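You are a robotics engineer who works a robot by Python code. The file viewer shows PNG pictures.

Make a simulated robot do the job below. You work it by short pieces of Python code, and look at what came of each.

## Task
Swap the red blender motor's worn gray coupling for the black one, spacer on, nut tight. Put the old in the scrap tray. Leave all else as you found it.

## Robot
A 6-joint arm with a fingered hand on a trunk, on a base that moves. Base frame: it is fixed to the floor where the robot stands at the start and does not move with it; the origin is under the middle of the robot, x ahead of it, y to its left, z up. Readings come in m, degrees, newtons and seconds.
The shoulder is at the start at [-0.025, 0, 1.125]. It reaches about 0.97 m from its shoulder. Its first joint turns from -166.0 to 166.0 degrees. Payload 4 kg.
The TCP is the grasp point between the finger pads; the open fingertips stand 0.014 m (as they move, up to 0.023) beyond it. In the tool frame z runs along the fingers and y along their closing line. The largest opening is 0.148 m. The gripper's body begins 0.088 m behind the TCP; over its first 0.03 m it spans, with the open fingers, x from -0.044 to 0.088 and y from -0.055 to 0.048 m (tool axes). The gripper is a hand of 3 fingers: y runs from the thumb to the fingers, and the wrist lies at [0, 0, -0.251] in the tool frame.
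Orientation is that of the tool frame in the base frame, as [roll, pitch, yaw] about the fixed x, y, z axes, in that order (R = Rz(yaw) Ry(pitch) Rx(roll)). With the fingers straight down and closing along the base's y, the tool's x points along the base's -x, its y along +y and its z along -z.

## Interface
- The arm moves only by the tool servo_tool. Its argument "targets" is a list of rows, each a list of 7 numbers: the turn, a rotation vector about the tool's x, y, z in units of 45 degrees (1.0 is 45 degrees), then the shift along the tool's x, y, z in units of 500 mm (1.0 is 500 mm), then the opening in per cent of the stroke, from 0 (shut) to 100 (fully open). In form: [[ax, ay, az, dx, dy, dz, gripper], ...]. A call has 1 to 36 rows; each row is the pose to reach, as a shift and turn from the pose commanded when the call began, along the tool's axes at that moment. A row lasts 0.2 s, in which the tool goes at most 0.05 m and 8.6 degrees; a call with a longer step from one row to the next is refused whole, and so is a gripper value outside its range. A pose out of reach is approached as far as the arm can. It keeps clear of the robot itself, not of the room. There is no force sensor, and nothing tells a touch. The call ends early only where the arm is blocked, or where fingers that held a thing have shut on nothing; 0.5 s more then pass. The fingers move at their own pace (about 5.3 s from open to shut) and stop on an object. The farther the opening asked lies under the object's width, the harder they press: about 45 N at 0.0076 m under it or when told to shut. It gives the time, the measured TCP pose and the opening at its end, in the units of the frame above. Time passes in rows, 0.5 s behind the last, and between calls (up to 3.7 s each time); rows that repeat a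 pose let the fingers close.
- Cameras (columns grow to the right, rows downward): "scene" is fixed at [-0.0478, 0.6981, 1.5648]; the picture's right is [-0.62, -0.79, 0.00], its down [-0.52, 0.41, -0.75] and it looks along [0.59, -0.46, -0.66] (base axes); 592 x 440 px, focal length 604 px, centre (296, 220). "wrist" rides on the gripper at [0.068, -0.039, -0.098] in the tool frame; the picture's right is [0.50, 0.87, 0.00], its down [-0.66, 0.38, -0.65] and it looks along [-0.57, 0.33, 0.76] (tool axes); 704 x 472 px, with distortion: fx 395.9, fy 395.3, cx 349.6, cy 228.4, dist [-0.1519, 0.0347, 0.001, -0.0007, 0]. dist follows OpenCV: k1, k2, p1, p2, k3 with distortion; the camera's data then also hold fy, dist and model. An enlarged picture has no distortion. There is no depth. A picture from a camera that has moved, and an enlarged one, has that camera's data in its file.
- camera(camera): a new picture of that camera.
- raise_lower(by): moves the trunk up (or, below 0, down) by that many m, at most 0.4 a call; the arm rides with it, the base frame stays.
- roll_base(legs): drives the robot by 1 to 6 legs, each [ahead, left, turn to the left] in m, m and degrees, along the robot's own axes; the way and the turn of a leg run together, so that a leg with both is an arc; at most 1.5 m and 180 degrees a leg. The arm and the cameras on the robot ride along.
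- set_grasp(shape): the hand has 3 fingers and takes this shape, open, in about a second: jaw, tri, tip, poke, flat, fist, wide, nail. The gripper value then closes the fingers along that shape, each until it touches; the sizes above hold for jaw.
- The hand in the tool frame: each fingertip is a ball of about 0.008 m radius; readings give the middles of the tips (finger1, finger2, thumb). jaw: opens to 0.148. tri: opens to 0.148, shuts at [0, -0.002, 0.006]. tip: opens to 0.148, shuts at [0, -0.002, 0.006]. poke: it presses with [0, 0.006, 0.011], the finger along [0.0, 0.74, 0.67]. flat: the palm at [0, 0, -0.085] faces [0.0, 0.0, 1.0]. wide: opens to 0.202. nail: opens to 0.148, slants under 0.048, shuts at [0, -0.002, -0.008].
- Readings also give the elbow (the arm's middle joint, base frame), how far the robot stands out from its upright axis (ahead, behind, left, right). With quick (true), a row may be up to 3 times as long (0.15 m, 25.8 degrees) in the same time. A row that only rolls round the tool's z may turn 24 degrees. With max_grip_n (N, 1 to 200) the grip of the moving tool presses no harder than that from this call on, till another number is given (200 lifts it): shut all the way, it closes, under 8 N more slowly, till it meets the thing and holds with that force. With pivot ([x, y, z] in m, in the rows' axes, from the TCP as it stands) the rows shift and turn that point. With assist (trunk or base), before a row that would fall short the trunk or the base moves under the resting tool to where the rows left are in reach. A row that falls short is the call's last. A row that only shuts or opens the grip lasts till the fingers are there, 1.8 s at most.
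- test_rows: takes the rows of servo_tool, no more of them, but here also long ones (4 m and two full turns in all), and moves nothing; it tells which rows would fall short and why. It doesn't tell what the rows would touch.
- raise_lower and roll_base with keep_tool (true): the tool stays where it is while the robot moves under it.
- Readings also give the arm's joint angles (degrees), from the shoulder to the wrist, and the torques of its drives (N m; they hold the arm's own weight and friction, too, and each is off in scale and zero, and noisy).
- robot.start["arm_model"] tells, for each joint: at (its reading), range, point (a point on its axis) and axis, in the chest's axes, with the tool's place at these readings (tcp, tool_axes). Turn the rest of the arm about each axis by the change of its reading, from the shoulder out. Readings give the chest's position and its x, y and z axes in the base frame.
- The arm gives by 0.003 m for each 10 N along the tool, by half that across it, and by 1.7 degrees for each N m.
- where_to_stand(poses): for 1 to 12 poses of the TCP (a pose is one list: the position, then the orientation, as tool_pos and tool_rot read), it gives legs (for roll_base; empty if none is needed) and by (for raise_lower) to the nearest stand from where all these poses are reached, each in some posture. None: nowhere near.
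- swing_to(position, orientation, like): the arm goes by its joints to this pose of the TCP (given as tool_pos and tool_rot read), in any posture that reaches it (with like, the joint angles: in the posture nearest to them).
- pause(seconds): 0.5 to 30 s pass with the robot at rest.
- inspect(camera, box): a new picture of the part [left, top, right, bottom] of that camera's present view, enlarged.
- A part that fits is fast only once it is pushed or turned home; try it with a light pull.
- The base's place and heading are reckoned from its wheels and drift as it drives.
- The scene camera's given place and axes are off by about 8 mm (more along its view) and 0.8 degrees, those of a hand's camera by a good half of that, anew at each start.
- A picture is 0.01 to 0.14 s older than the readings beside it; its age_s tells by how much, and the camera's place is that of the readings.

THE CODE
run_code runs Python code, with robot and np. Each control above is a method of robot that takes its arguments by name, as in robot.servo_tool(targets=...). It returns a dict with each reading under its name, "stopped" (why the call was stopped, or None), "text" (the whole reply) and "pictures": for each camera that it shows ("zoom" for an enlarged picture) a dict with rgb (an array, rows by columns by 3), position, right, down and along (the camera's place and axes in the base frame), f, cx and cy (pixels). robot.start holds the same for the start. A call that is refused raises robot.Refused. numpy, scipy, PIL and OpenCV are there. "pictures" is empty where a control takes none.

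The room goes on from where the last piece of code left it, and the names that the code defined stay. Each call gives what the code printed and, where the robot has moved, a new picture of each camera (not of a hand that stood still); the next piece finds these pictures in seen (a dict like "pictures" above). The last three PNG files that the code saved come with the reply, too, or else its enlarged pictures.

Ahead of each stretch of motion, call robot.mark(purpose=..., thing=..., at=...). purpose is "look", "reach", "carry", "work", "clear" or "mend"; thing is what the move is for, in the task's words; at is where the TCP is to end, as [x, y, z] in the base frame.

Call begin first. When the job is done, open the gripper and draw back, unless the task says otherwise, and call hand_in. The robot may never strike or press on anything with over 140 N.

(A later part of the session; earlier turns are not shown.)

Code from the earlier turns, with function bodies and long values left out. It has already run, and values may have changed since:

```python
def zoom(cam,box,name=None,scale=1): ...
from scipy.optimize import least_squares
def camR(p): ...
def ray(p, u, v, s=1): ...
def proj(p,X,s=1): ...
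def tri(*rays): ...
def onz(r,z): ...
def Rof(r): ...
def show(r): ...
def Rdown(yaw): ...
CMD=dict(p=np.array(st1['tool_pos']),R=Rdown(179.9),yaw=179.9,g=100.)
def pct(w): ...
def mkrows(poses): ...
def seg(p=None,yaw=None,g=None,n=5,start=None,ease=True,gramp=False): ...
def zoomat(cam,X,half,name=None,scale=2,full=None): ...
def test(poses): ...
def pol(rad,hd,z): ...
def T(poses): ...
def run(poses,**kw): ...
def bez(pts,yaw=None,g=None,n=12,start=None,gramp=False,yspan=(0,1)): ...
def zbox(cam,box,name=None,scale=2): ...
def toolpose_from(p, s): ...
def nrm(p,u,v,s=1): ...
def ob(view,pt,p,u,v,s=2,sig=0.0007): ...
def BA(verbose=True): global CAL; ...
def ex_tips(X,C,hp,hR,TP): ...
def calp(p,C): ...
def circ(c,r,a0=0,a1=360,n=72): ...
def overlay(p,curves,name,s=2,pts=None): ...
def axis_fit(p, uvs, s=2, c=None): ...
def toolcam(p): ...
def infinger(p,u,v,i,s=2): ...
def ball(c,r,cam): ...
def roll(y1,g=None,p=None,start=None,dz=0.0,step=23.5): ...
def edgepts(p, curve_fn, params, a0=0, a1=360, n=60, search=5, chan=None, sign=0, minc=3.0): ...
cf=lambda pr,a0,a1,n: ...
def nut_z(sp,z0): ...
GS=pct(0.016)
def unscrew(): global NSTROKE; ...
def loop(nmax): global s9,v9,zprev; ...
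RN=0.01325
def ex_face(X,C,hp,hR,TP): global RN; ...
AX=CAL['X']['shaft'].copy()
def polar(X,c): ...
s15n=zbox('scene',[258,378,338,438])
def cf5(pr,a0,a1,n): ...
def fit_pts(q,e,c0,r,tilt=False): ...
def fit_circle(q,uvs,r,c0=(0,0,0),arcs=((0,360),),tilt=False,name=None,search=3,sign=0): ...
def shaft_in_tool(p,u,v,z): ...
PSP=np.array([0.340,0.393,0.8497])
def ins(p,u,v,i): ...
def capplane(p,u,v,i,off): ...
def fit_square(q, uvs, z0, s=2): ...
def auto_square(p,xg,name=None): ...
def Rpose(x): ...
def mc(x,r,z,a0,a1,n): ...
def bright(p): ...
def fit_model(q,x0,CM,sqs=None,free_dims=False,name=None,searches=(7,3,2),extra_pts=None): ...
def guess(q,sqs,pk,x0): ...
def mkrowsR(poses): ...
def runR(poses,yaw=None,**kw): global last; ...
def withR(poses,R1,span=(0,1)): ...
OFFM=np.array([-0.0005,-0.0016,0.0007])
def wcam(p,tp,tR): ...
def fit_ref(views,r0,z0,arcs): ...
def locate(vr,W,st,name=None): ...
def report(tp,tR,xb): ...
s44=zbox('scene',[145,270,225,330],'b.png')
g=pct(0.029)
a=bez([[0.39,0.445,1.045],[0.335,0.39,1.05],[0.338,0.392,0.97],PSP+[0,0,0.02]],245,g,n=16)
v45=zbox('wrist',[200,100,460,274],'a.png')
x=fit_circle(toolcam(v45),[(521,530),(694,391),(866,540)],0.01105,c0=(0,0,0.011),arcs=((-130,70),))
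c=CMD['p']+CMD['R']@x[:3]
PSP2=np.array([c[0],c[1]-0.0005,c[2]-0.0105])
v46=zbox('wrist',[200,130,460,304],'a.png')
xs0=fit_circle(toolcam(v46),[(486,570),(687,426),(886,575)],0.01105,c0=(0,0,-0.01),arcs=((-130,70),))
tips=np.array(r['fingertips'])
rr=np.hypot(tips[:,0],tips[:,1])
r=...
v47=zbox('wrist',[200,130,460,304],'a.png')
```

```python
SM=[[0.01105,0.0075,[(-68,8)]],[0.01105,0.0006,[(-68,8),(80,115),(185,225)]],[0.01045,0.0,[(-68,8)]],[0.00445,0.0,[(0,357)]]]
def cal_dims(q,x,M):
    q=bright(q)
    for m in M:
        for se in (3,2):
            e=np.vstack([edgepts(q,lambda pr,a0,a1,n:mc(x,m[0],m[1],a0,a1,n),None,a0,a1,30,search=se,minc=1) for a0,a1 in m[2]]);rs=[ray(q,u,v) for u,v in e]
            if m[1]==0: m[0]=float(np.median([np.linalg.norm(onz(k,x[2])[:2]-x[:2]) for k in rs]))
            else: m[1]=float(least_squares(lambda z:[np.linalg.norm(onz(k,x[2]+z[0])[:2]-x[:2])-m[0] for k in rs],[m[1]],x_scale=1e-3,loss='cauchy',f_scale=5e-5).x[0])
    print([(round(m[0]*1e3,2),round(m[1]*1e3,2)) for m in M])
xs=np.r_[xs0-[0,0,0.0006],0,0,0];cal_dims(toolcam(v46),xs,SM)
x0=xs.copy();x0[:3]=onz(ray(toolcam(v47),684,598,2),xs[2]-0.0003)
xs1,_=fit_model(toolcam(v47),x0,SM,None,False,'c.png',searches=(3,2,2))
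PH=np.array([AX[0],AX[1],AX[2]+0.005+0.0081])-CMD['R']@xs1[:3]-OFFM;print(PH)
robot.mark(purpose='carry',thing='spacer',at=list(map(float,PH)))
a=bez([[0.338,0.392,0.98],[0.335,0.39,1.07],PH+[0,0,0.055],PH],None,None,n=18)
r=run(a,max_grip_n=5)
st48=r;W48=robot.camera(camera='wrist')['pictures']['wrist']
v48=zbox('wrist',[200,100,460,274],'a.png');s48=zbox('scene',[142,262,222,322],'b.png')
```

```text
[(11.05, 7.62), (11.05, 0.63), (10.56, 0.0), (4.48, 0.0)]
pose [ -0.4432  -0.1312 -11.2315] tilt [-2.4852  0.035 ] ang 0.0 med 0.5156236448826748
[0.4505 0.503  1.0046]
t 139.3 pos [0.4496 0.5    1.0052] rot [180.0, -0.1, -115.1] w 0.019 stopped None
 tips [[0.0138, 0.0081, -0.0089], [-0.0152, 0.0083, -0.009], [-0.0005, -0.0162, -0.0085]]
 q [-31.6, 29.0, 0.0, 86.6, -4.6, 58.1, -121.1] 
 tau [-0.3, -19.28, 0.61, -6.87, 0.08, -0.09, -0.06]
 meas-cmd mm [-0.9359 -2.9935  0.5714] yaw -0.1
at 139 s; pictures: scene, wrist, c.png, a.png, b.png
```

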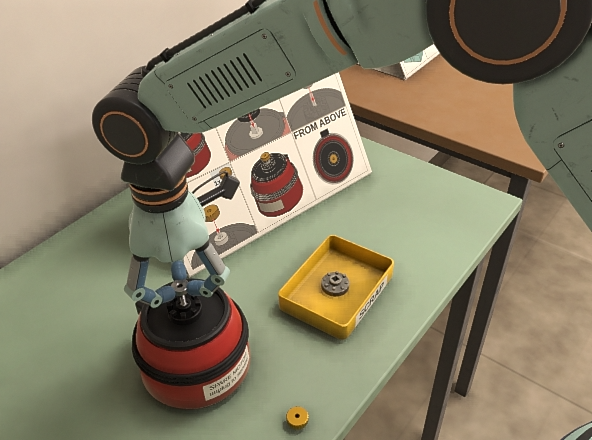

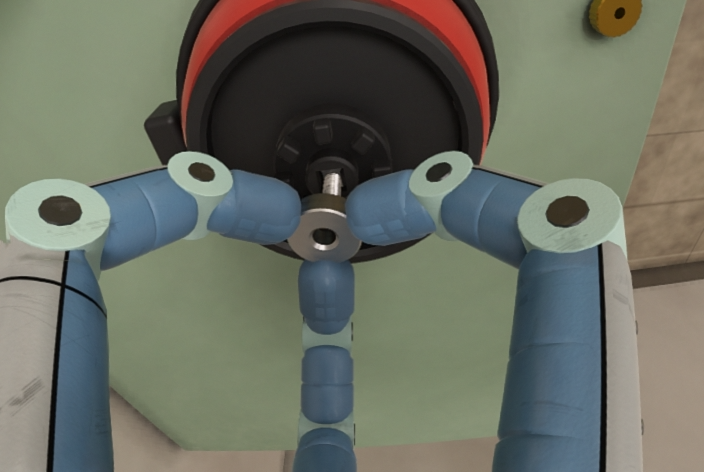

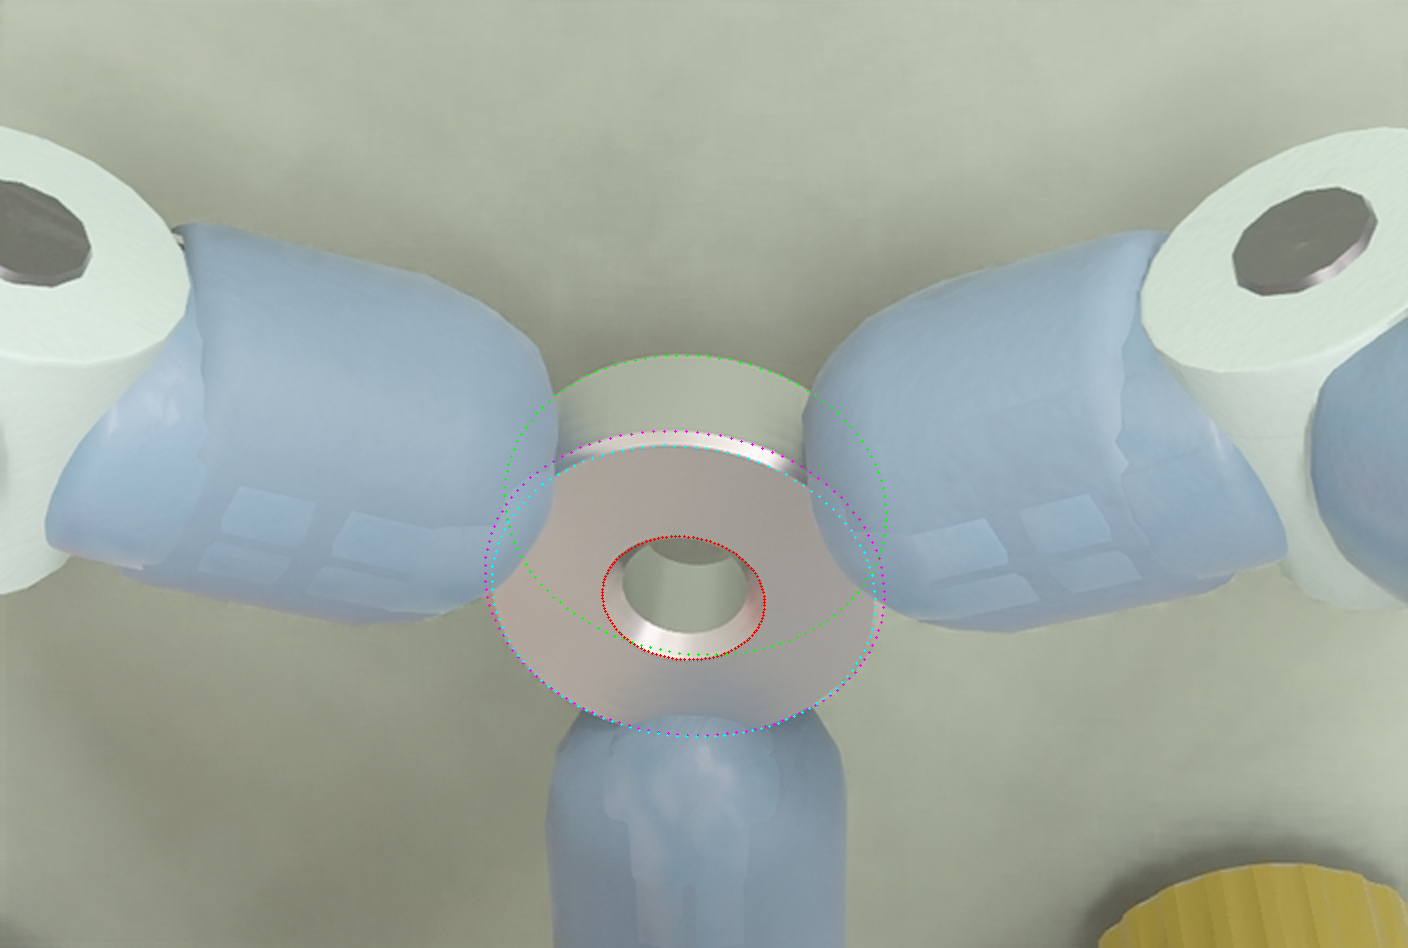

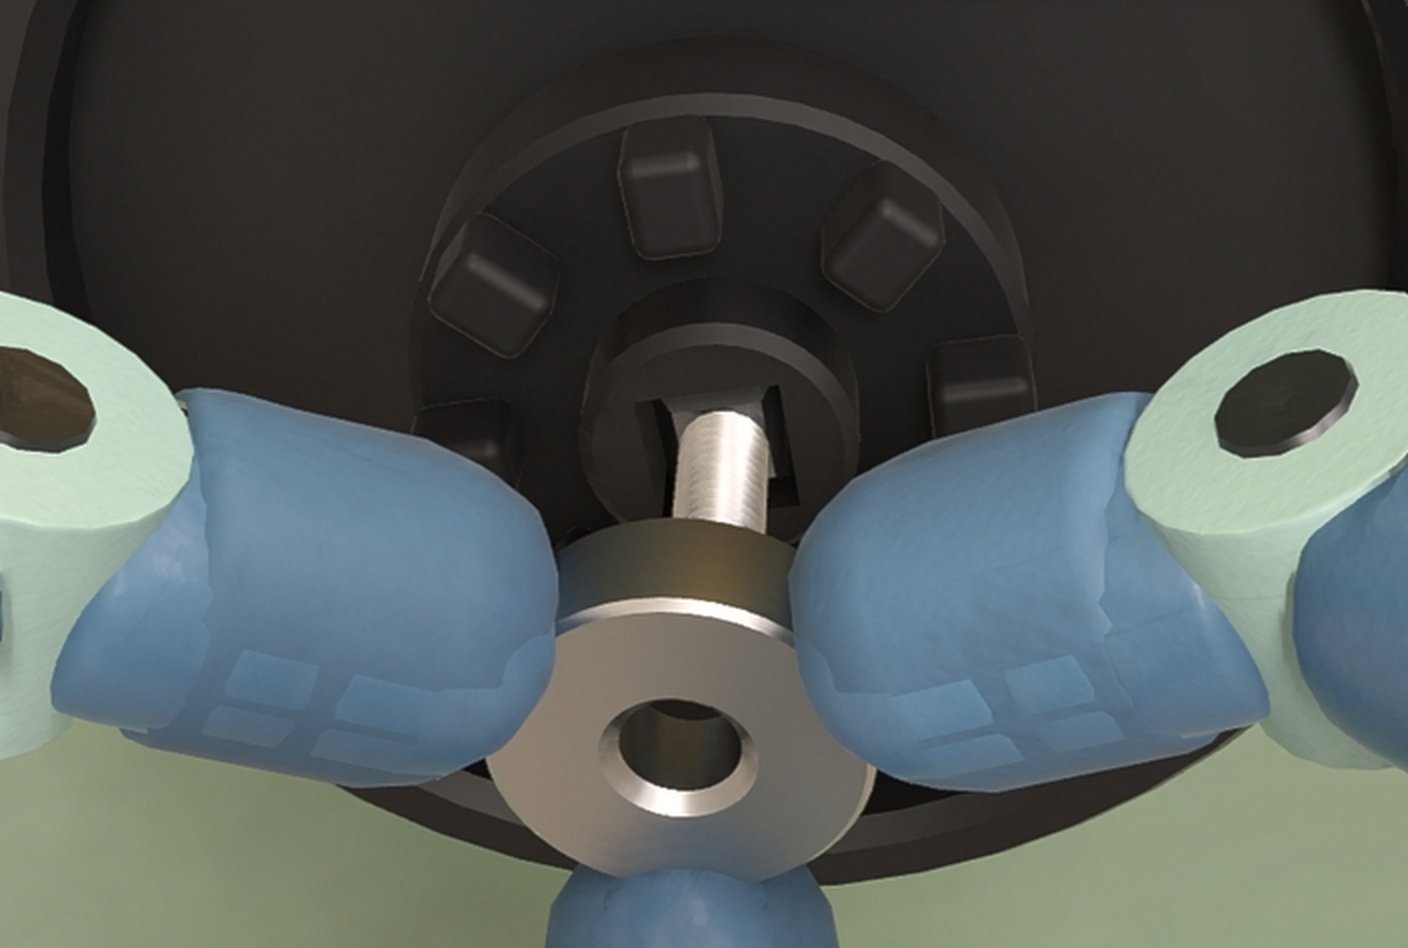

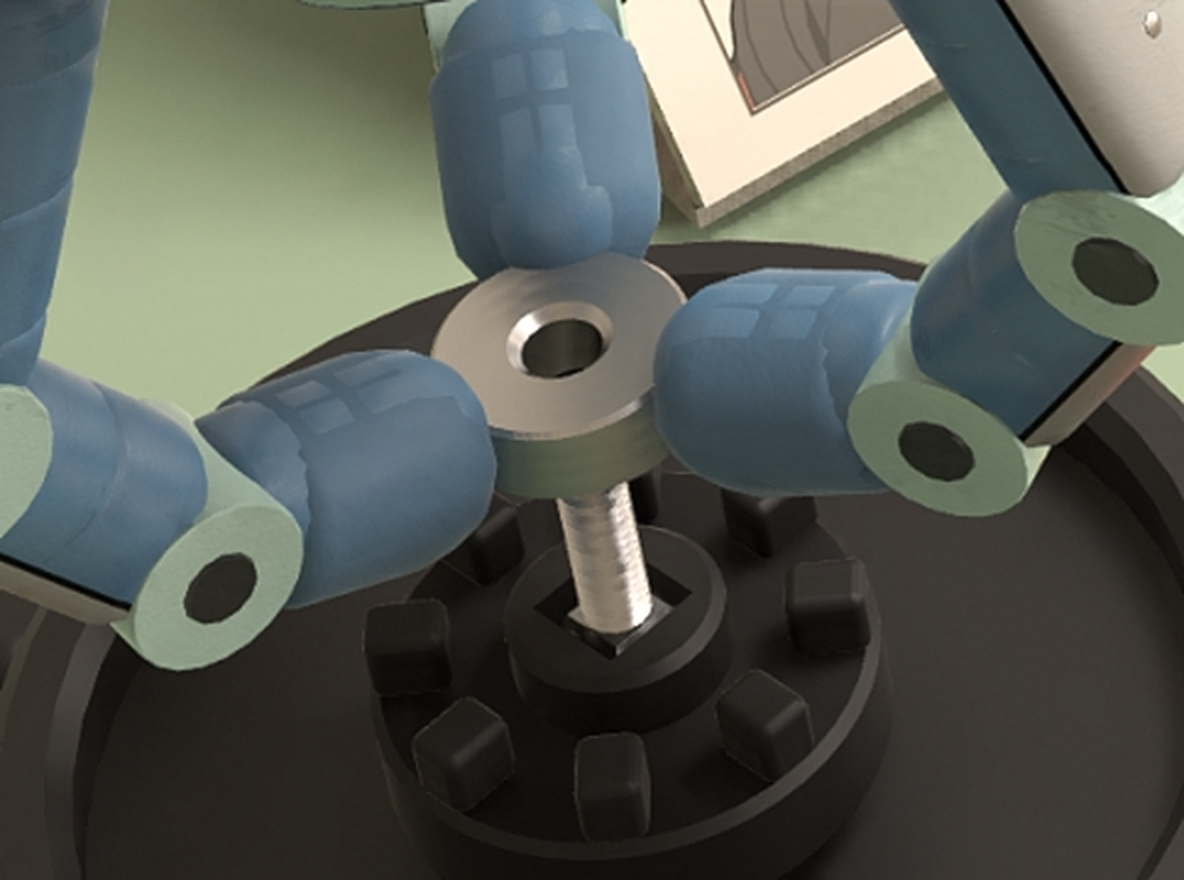

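```python
x0=xs1.copy();x0[:3]=onz(ray(toolcam(v48),679,756,2),xs1[2])
xs2,_=fit_model(toolcam(v48),x0,SM,None,False,None,searches=(3,2,2))
qs=calp(s44,CAL['C']['scene']);SQW=np.array([onz(ray(qs,u,v,2),0.9835) for u,v in [(490,490),(566,541),(648,475)]]);cW=(SQW[0]+SQW[2])/2;SQ4=2*cW-SQW[1];print((cW-AX)*1e3)
def align(vw,refs,xin,sv,suv,W,st):
    tp0,tR=toolpose_from(W,st);qs=calp(sv,CAL['C']['scene']);dirc=xin-CAL['hp'];dirc/=np.linalg.norm(dirc)
    def res(y):
        q=wcam(vw,y[:3],tR);o=[]
        for X,uv in refs: o+=list((proj(q,X,2)[0]-uv)/1.0)
        o+=list((proj(qs,y[:3]+tR@(xin+dirc*y[3]),2)[0]-suv)/0.7)+[y[3]/0.0003]+list((y[:3]-tp0)/0.001);return o
    so=least_squares(res,np.r_[tp0,0],x_scale=1e-3);y=so.x;print('res',np.round(so.fun,1),'loc-cmd',(y[:3]-CMD['p'])*1e3)
    return y[:3],tR,y[:3]+tR@(xin+dirc*y[3])
tp,tR,c=align(v48,[(SQ4,(635,402)),(SQW[2],(779,385)),(SQW[1],(800,504))],xs2[:3],s48,(560,341),W48,st48)
n=tR@Rpose(xs2)[:,2];print('top',(c-AX)*1e3,'bottom',(c+n*0.0082-AX)*1e3,np.degrees(n[:2]))
```

```text
pose [ -0.7041  -0.3672 -10.8006] tilt [-1.7235  1.9789] ang 0.0 med 0.6033323065483704
[  0.3782  -0.0511 -19.9601]
res [ 2.3  0.7 -0.4  0.1 -2.4 -0.3 -0.6 -0.1 -1.1  0.5  0.9 -0.4] loc-cmd [ 0.6475 -2.1178 -0.8141]
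top [ 1.4841 -0.6132 11.4062] bottom [ 1.1294 -0.7631  3.2153] [-2.4784 -1.0478]
at 139 s; pictures: none, as the robot has not moved
```

```python
P1=CMD['p']+[-0.0012,0.0007,0]
robot.mark(purpose='carry',thing='spacer',at=list(map(float,P1+[0,0,-0.0238])))
r=run([(P1+[0,0,-d],245,0) for d in (0.0005,0.002,0.005,0.008,0.0115)])
v49=zbox('wrist',[200,100,460,274],'a.png');s49=zbox('scene',[145,270,225,330],'b.png')
```

```text
t 140.6 pos [0.4485 0.5012 0.9919] rot [180.0, 0.0, -115.1] w 0.019 stopped None
 tips [[0.0139, 0.0078, -0.0082], [-0.0152, 0.0083, -0.009], [-0.0005, -0.0162, -0.0085]]
 q [-31.6, 29.6, 0.0, 87.7, -4.7, 56.4, -120.9] 
 tau [-0.49, -19.47, 0.65, -6.77, 0.05, -0.06, -0.02]
 meas-cmd mm [-0.8359 -2.4935 -1.2286] yaw -0.1
at 141 s; pictures: scene, wrist, a.png, b.png
```

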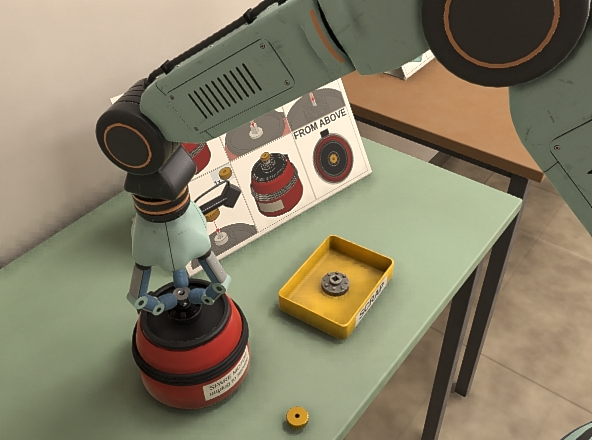

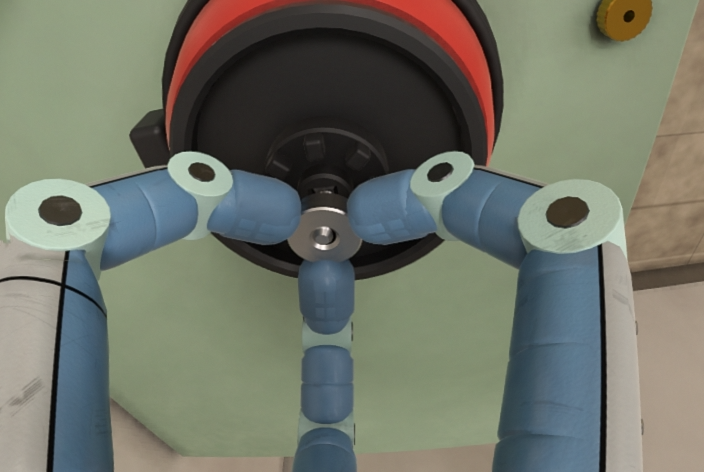

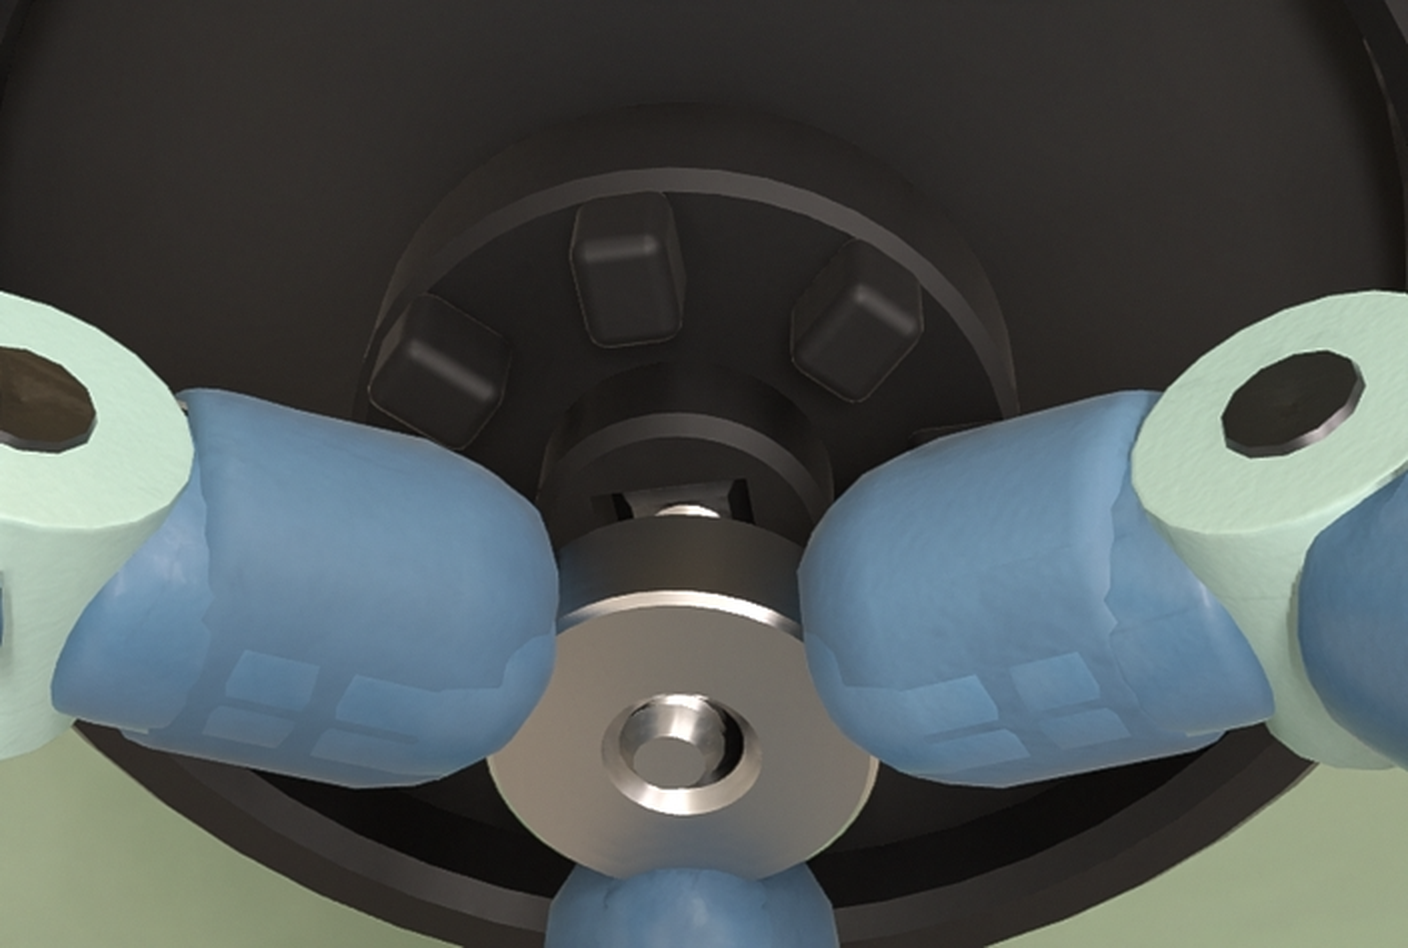

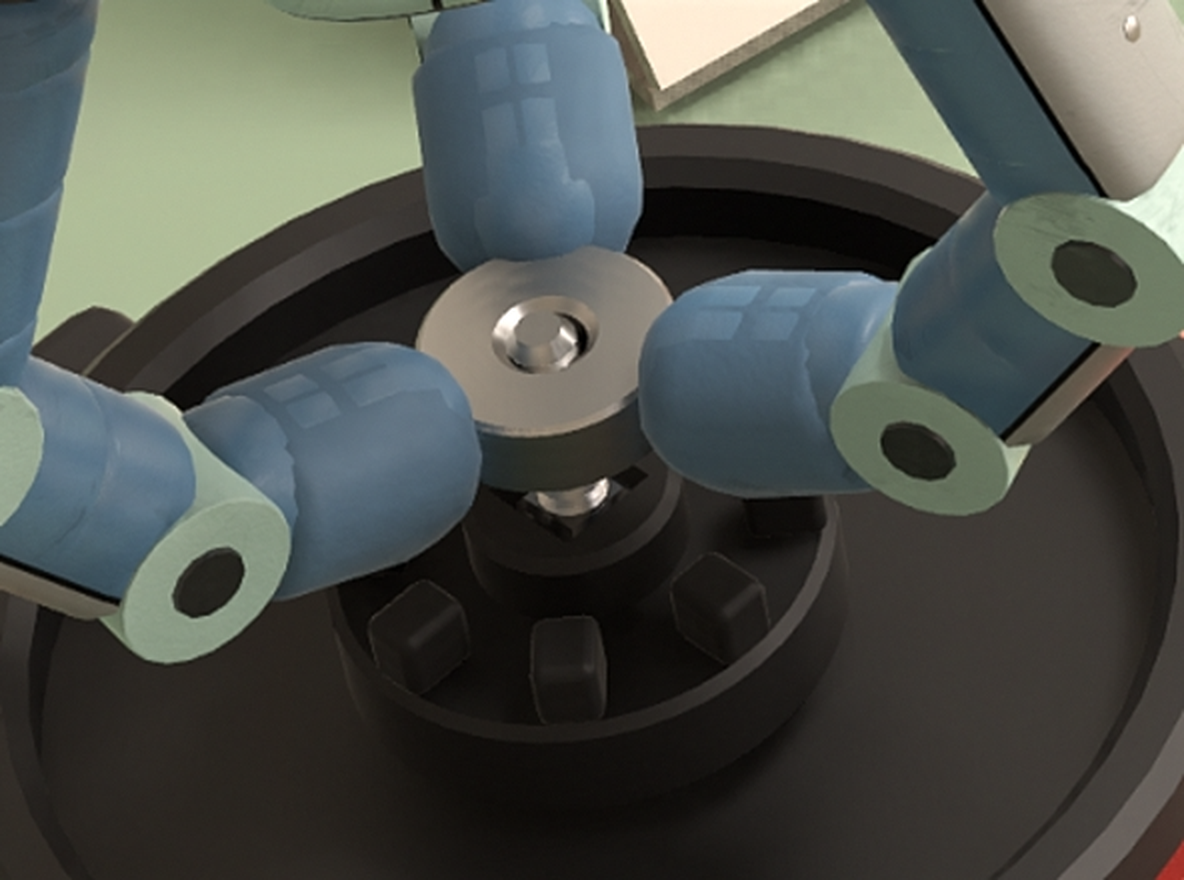

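```python
P2=P1+[0.0005,0,-0.0233]
r=run(seg(P2,n=4))
robot.mark(purpose='clear',thing='spacer',at=[0.4498,0.5037,1.035])
g=pct(0.031)
r=run([(P2,245,g)]+[(P2+[0,0,d],245,g) for d in (0.004,0.014,0.028,0.043,0.054)],max_grip_n=20)
v50=zbox('wrist',[220,50,440,198],'a.png');s50=zbox('scene',[145,270,225,330],'b.png');s50n=zbox('scene',[258,378,338,438])
print(np.abs(s50n['rgb'].astype(float)-s15n['rgb']).mean())
```

```text
t 141.7 pos [0.4483 0.502  0.981 ] rot [180.0, 0.0, -115.1] w 0.019 stopped None
 tips [[0.0139, 0.0078, -0.0082], [-0.0152, 0.0083, -0.009], [-0.0005, -0.0162, -0.0085]]
 q [-31.6, 30.5, 0.0, 88.2, -4.8, 54.9, -120.7] 
 tau [-0.31, -18.37, 0.6, -6.85, 0.18, 0.1, -0.08]
 meas-cmd mm [-1.5359 -1.6935 -0.3286] yaw -0.1
t 144.0 pos [0.4494 0.5029 1.0373] rot [180.0, 0.0, -115.1] w 0.0315 stopped None
 tips [[0.0206, 0.0117, -0.008], [-0.0208, 0.0121, -0.0085], [-0.0001, -0.0245, -0.0078]]
 q [-32.0, 26.9, 0.0, 84.5, -4.5, 62.1, -121.0] 
 tau [-0.37, -18.11, 0.55, -7.36, 0.13, 0.06, -0.07]
 meas-cmd mm [-0.4359 -0.7935  1.9714] yaw -0.1
0.9021895475020475
at 144 s; pictures: scene, wrist, a.png, b.png
```

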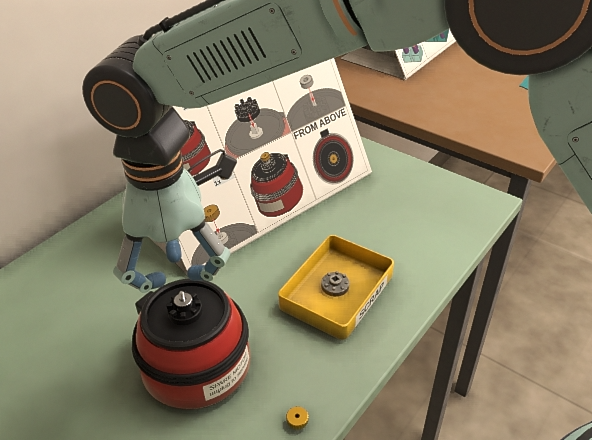

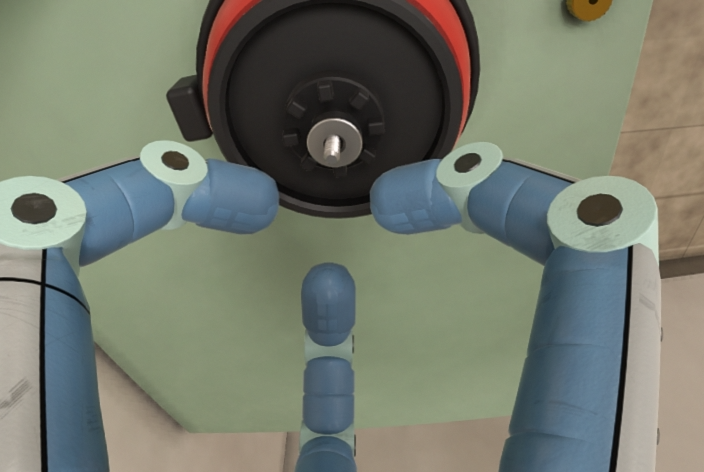

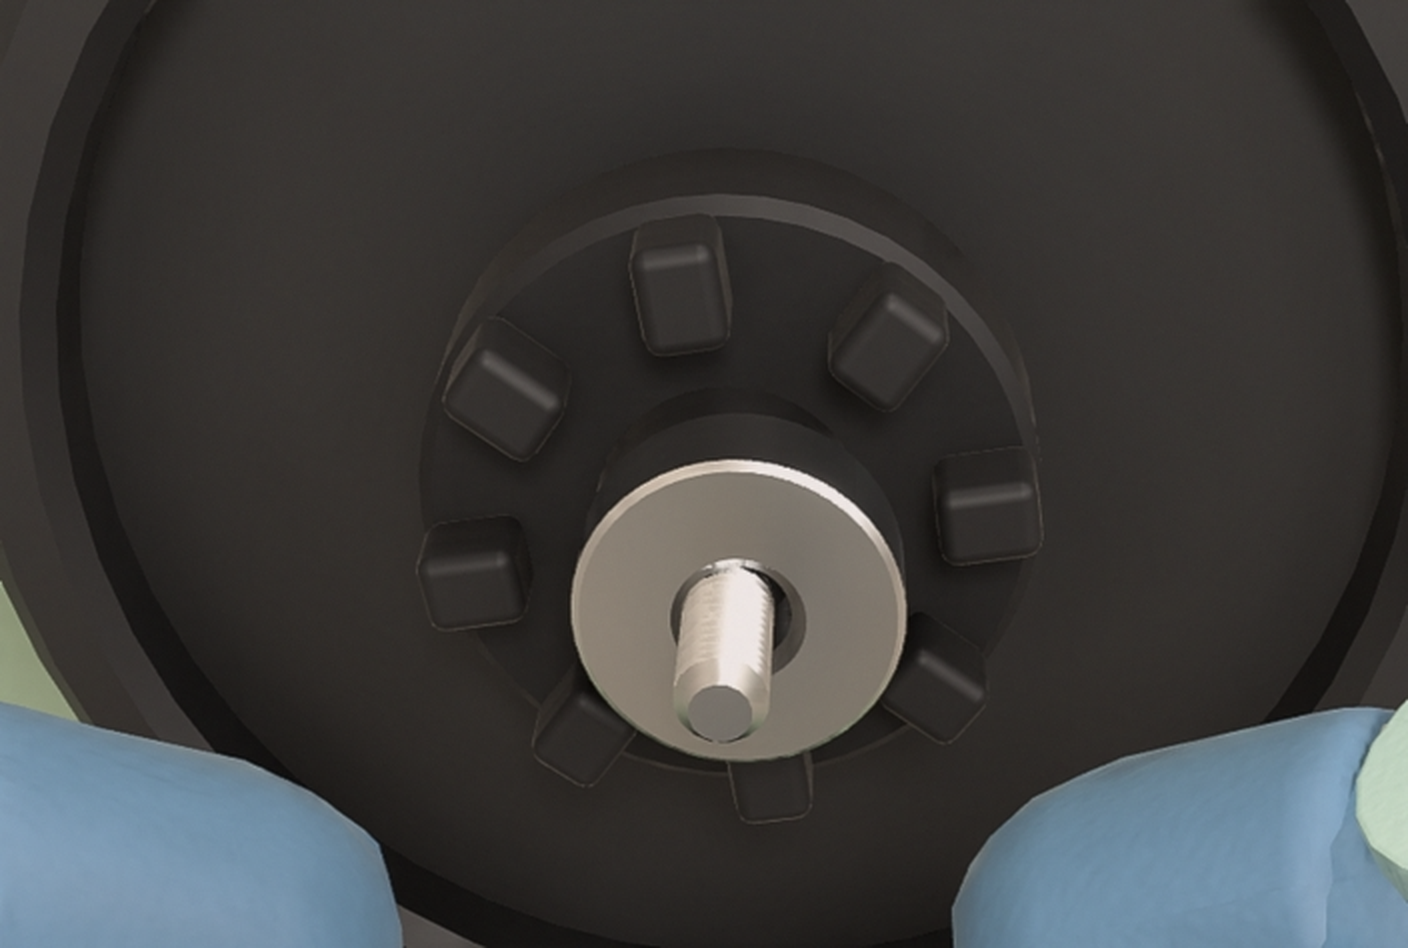

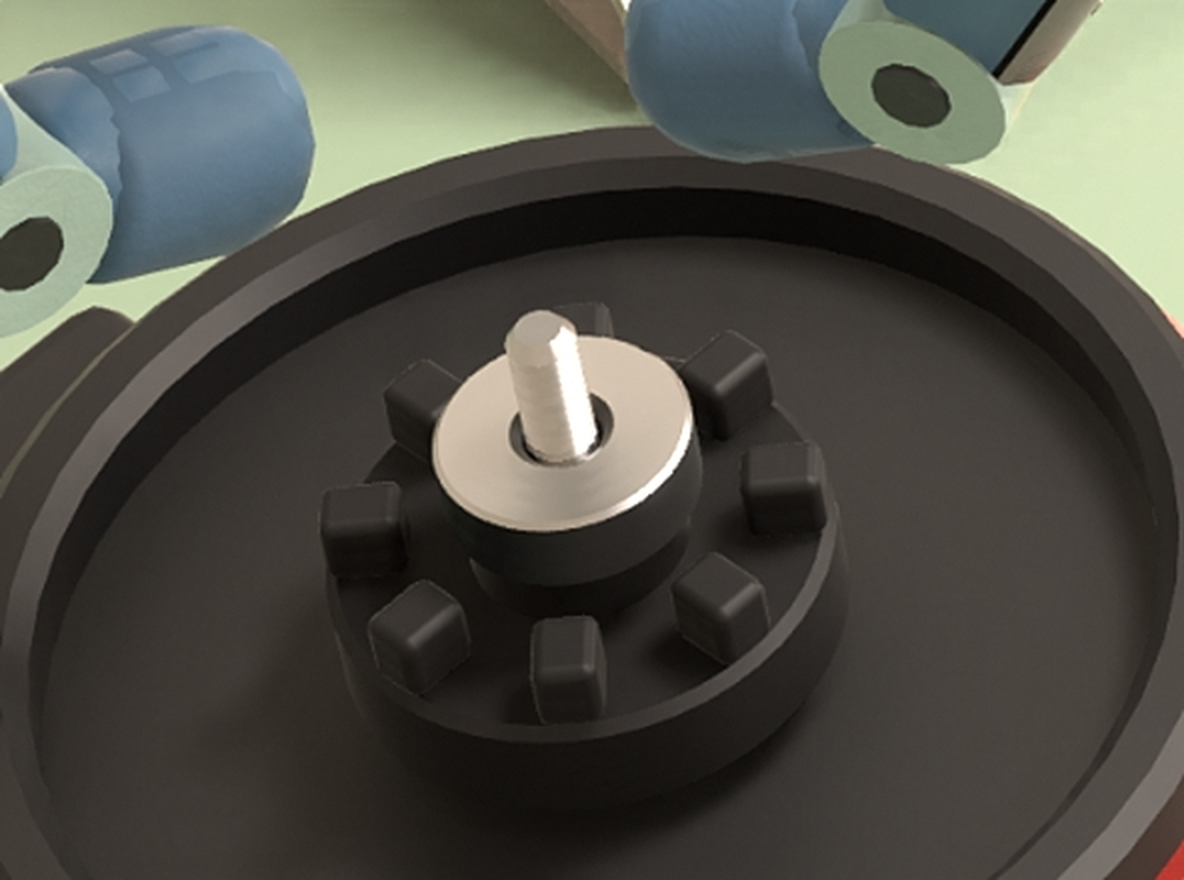

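```python
PN2=np.array([0.293,0.4478,0.887])
robot.mark(purpose='reach',thing='nut',at=[0.293,0.4478,0.8665])
r=robot.set_grasp(shape='jaw');CMD['g']=100.
r=run(bez([[0.36,0.47,1.05],[0.290,0.447,1.05],PN2],240,pct(0.040),n=16),max_grip_n=15)
v51=zbox('wrist',[220,90,440,238],'a.png');s51=zbox('scene',[258,378,338,438],'b.png')
```

```text
t 148.5 pos [0.2921 0.447  0.8893] rot [179.9, -0.1, -120.2] w 0.0399 stopped None
 tips [[0.0239, 0.0134, 0.0059], [-0.0235, 0.0139, 0.0068], [-0.0002, -0.0281, 0.0062]]
 q [-35.6, 22.5, 0.0, 125.3, -9.9, 26.4, -105.6] 
 tau [-0.79, -14.94, 0.53, -4.23, 0.01, -0.09, -0.02]
 meas-cmd mm [-0.9 -0.8  2.3] yaw -0.2
at 148 s; pictures: scene, wrist, a.png, b.png
```

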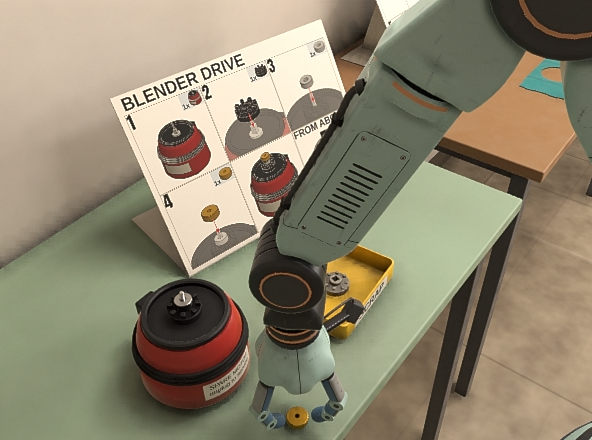

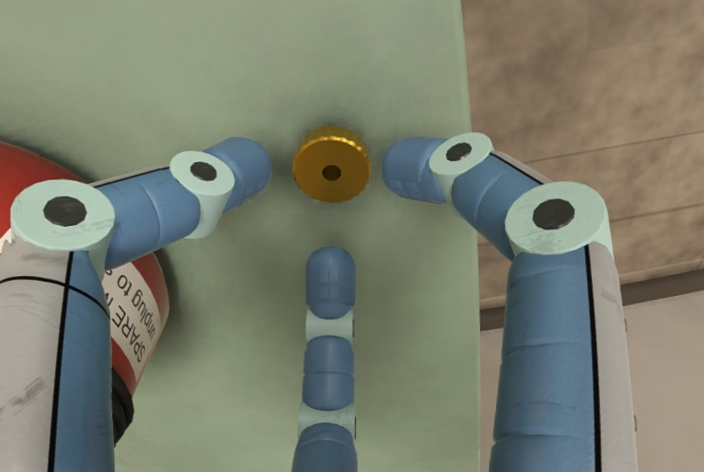

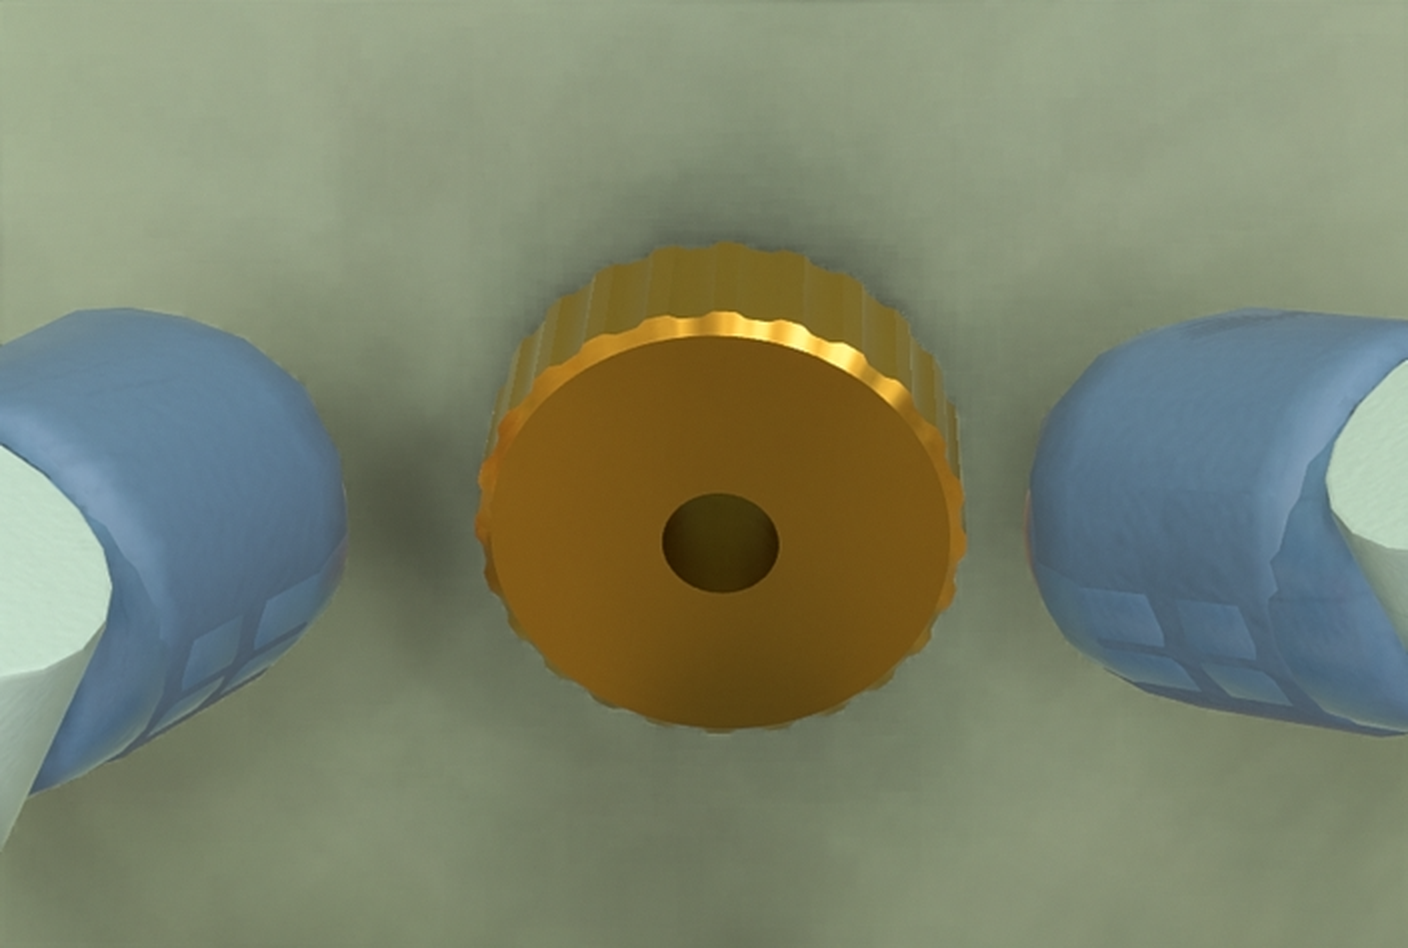

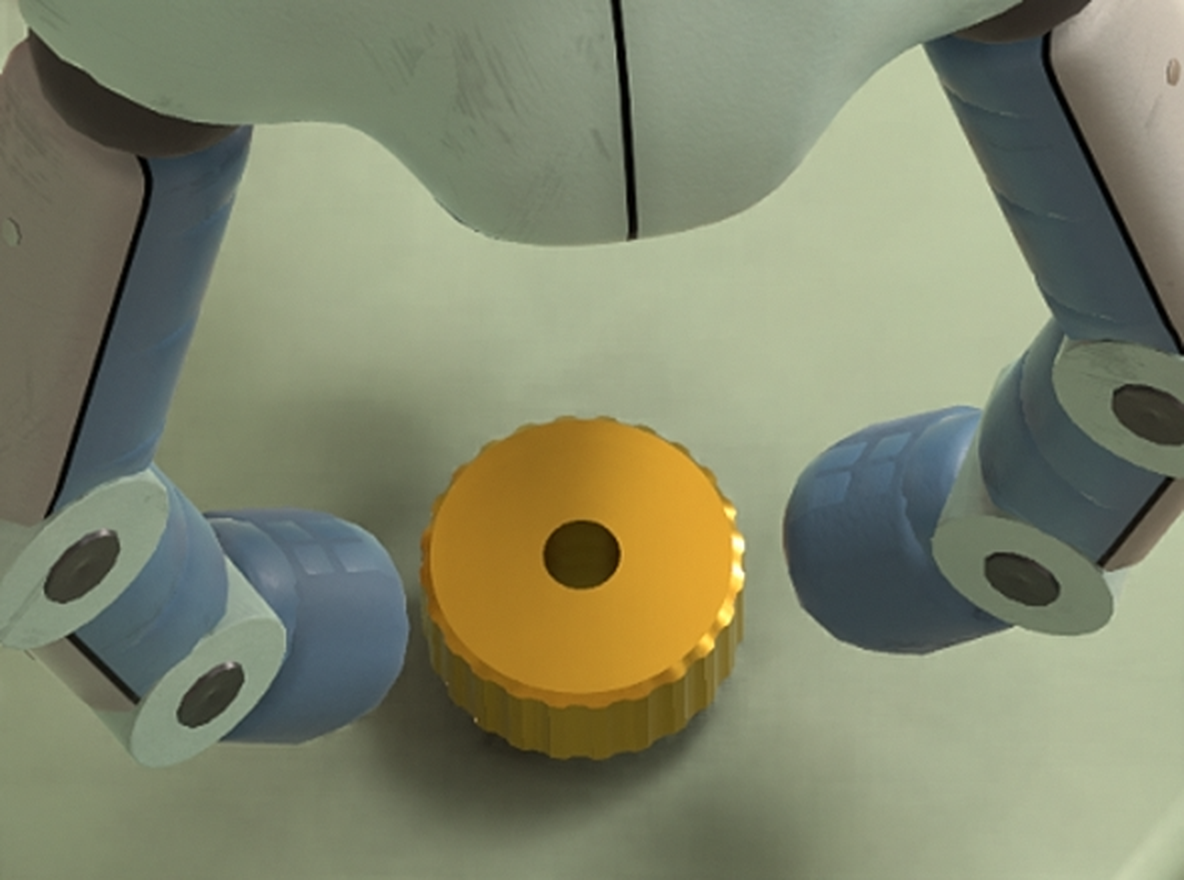

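```python
xn0=fit_circle(toolcam(v51),[(491,535),(722,336),(950,540),(720,727)],RN,c0=(0,0,0.022),arcs=((-130,70),(110,190)))
c=CMD['p']+CMD['R']@xn0[:3];print(c)
PN2=np.array([c[0],c[1],c[2]+0.0011])
r=run(seg(PN2,None,pct(0.036),n=4)+[(PN2,240,GS)],max_grip_n=15)
tips=np.array(r['fingertips']);rr=np.hypot(tips[:,0],tips[:,1]);print(rr)
if rr.max()-rr.min()<0.004 and rr.min()>0.016:
    robot.mark(purpose='carry',thing='nut',at=list(map(float,PN2+[0,0,0.016])))
    r=run([(PN2+[0,0,d],240,GS) for d in (0.003,0.009,0.016)])
v52=zbox('wrist',[220,110,440,258],'a.png');s52=zbox('scene',[258,378,338,438],'b.png')
```

```text
circle [ 0.5873 -0.0102 23.5644] tilt [] n 91 medres 0.011328013931954234
[0.2927 0.4473 0.8634]
t 150.7 pos [0.2927 0.4459 0.8664] rot [179.9, 0.0, -120.1] w 0.0232 stopped None
 tips [[0.0155, 0.0087, 0.0059], [-0.0156, 0.0088, 0.007], [0.0004, -0.0193, 0.0052]]
 q [-35.3, 25.9, 0.0, 125.3, -11.3, 23.0, -104.5] 
 tau [-0.48, -15.05, 0.48, -4.13, 0.07, -0.01, -0.04]
 meas-cmd mm [-0.0152 -1.3863  1.8644] yaw -0.1
[0.0178 0.0179 0.0193]
t 151.7 pos [0.2923 0.4474 0.8831] rot [180.0, 0.0, -120.1] w 0.0233 stopped None
 tips [[0.0155, 0.0087, 0.0059], [-0.0156, 0.0088, 0.007], [0.0004, -0.0193, 0.0052]]
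 q [-35.5, 23.5, 0.0, 125.2, -10.3, 25.5, -105.4] 
 tau [-0.59, -14.88, 0.51, -4.71, 0.16, 0.07, -0.08]
 meas-cmd mm [-0.4152  0.1137  2.5644] yaw -0.1
at 152 s; pictures: scene, wrist, a.png, b.png
```

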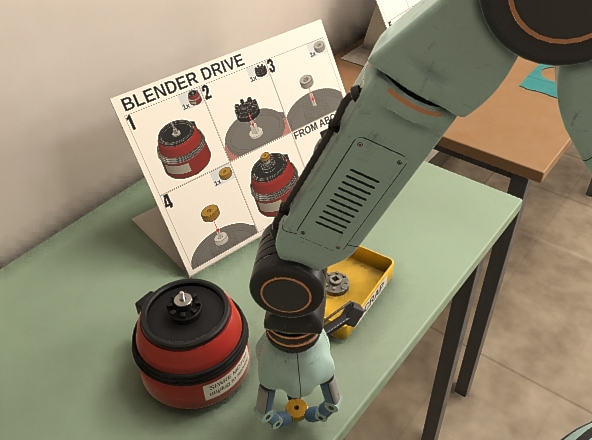

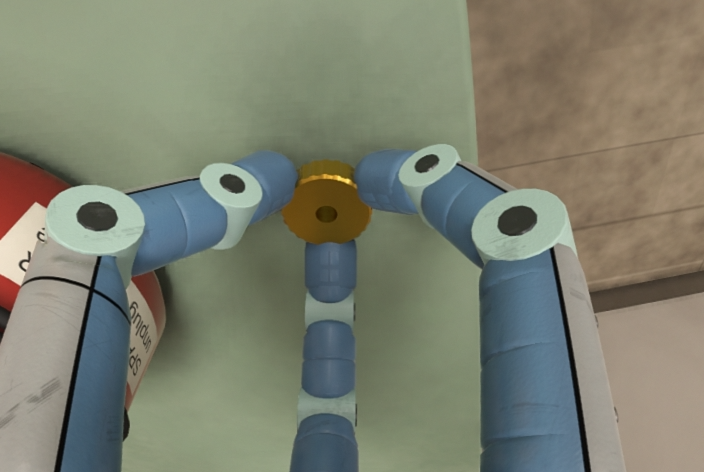

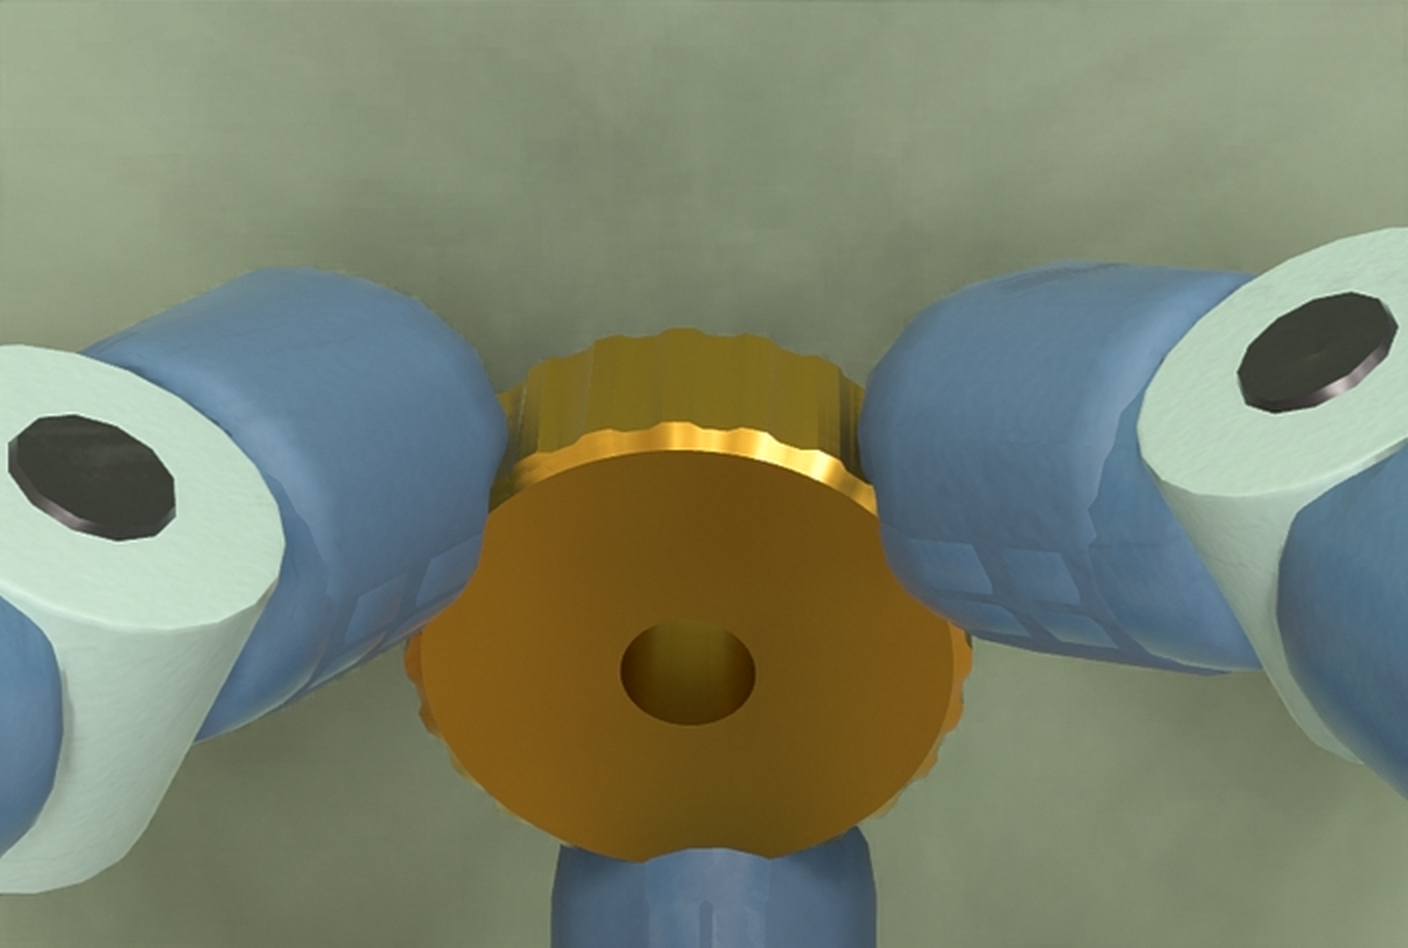

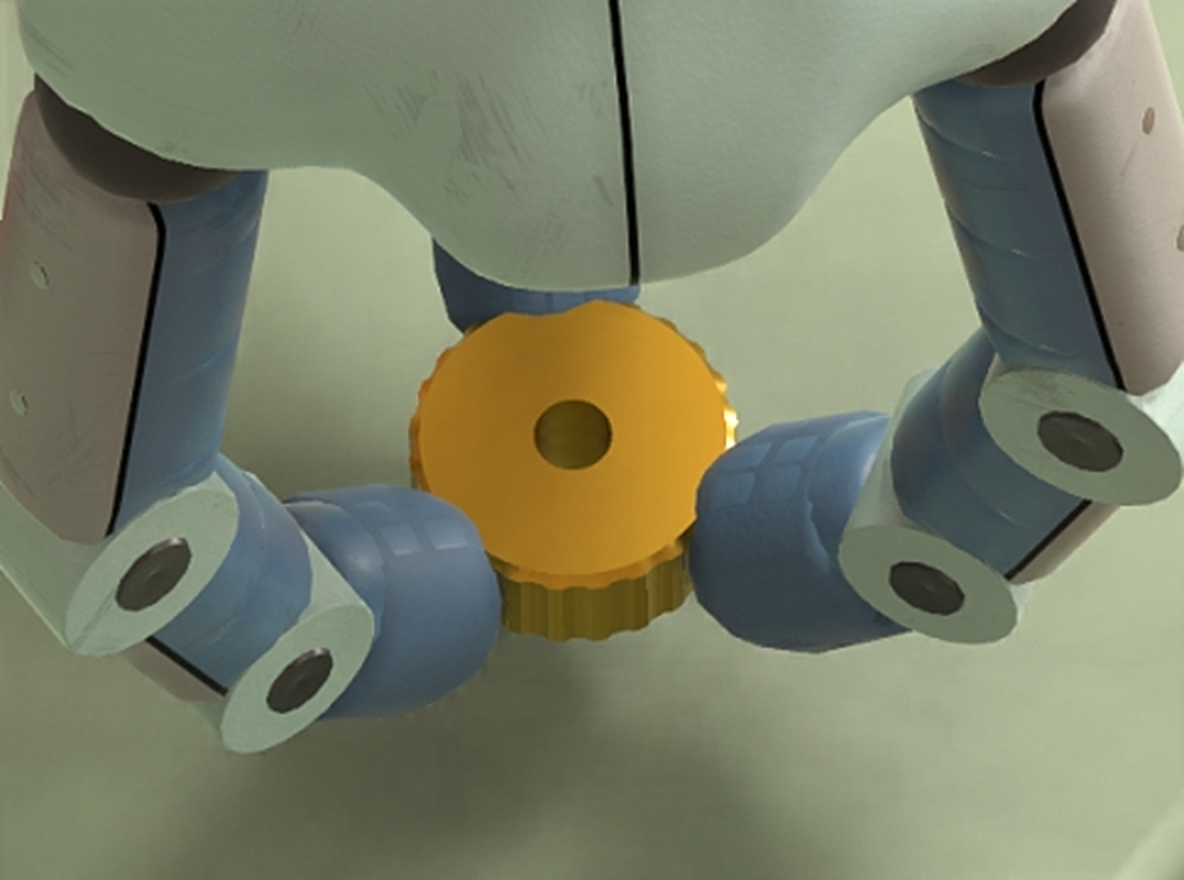

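```python
NM=[[RN,0.0,[(-72,12),(62,120),(180,238)]],[0.00336,0.0,[(0,357)]]]
cal_dims(toolcam(v51),np.r_[xn0,0,0,0],NM)
x0=np.r_[onz(ray(toolcam(v52),688,672,2),0.0),0,0,0]
xn1,_=fit_model(toolcam(v52),x0,NM,None,False,None,searches=(3,2,2))
PH=np.array([AX[0],AX[1],AX[2]+0.0138+0.005])-Rdown(288)@xn1[:3]-np.array([0,-0.0018,0.0003]);print(PH)
robot.mark(purpose='carry',thing='nut',at=list(map(float,PH)))
r=run(bez([[0.292,0.447,1.04],[0.37,0.475,1.08],PH+[0,0,0.05],PH],288,None,n=18))
st53=r;W53=robot.camera(camera='wrist')['pictures']['wrist']
v53=zbox('wrist',[200,80,460,254],'a.png');s53=zbox('scene',[142,258,222,318],'b.png')
```

```text
[(13.25, 0.0), (3.36, 0.0)]
pose [ 0.2557 -0.568  -0.2424] tilt [ 0.5912 -0.1755] ang 0.0 med 0.314680700754458
[0.4497 0.5036 1.0217]
t 155.6 pos [0.45   0.5023 1.0217] rot [-179.9, 0.2, -72.4] w 0.023 stopped None
 tips [[0.0155, 0.0087, 0.0059], [-0.0156, 0.0088, 0.007], [0.0004, -0.0193, 0.0052]]
 q [-31.7, 27.6, 0.0, 85.8, -4.4, 60.0, -164.1] 
 tau [-0.18, -19.1, 0.39, -7.1, 0.07, -0.1, -0.02]
 meas-cmd mm [ 0.2771 -1.3074 -0.0177] yaw -0.4
at 156 s; pictures: scene, wrist, a.png, b.png
```

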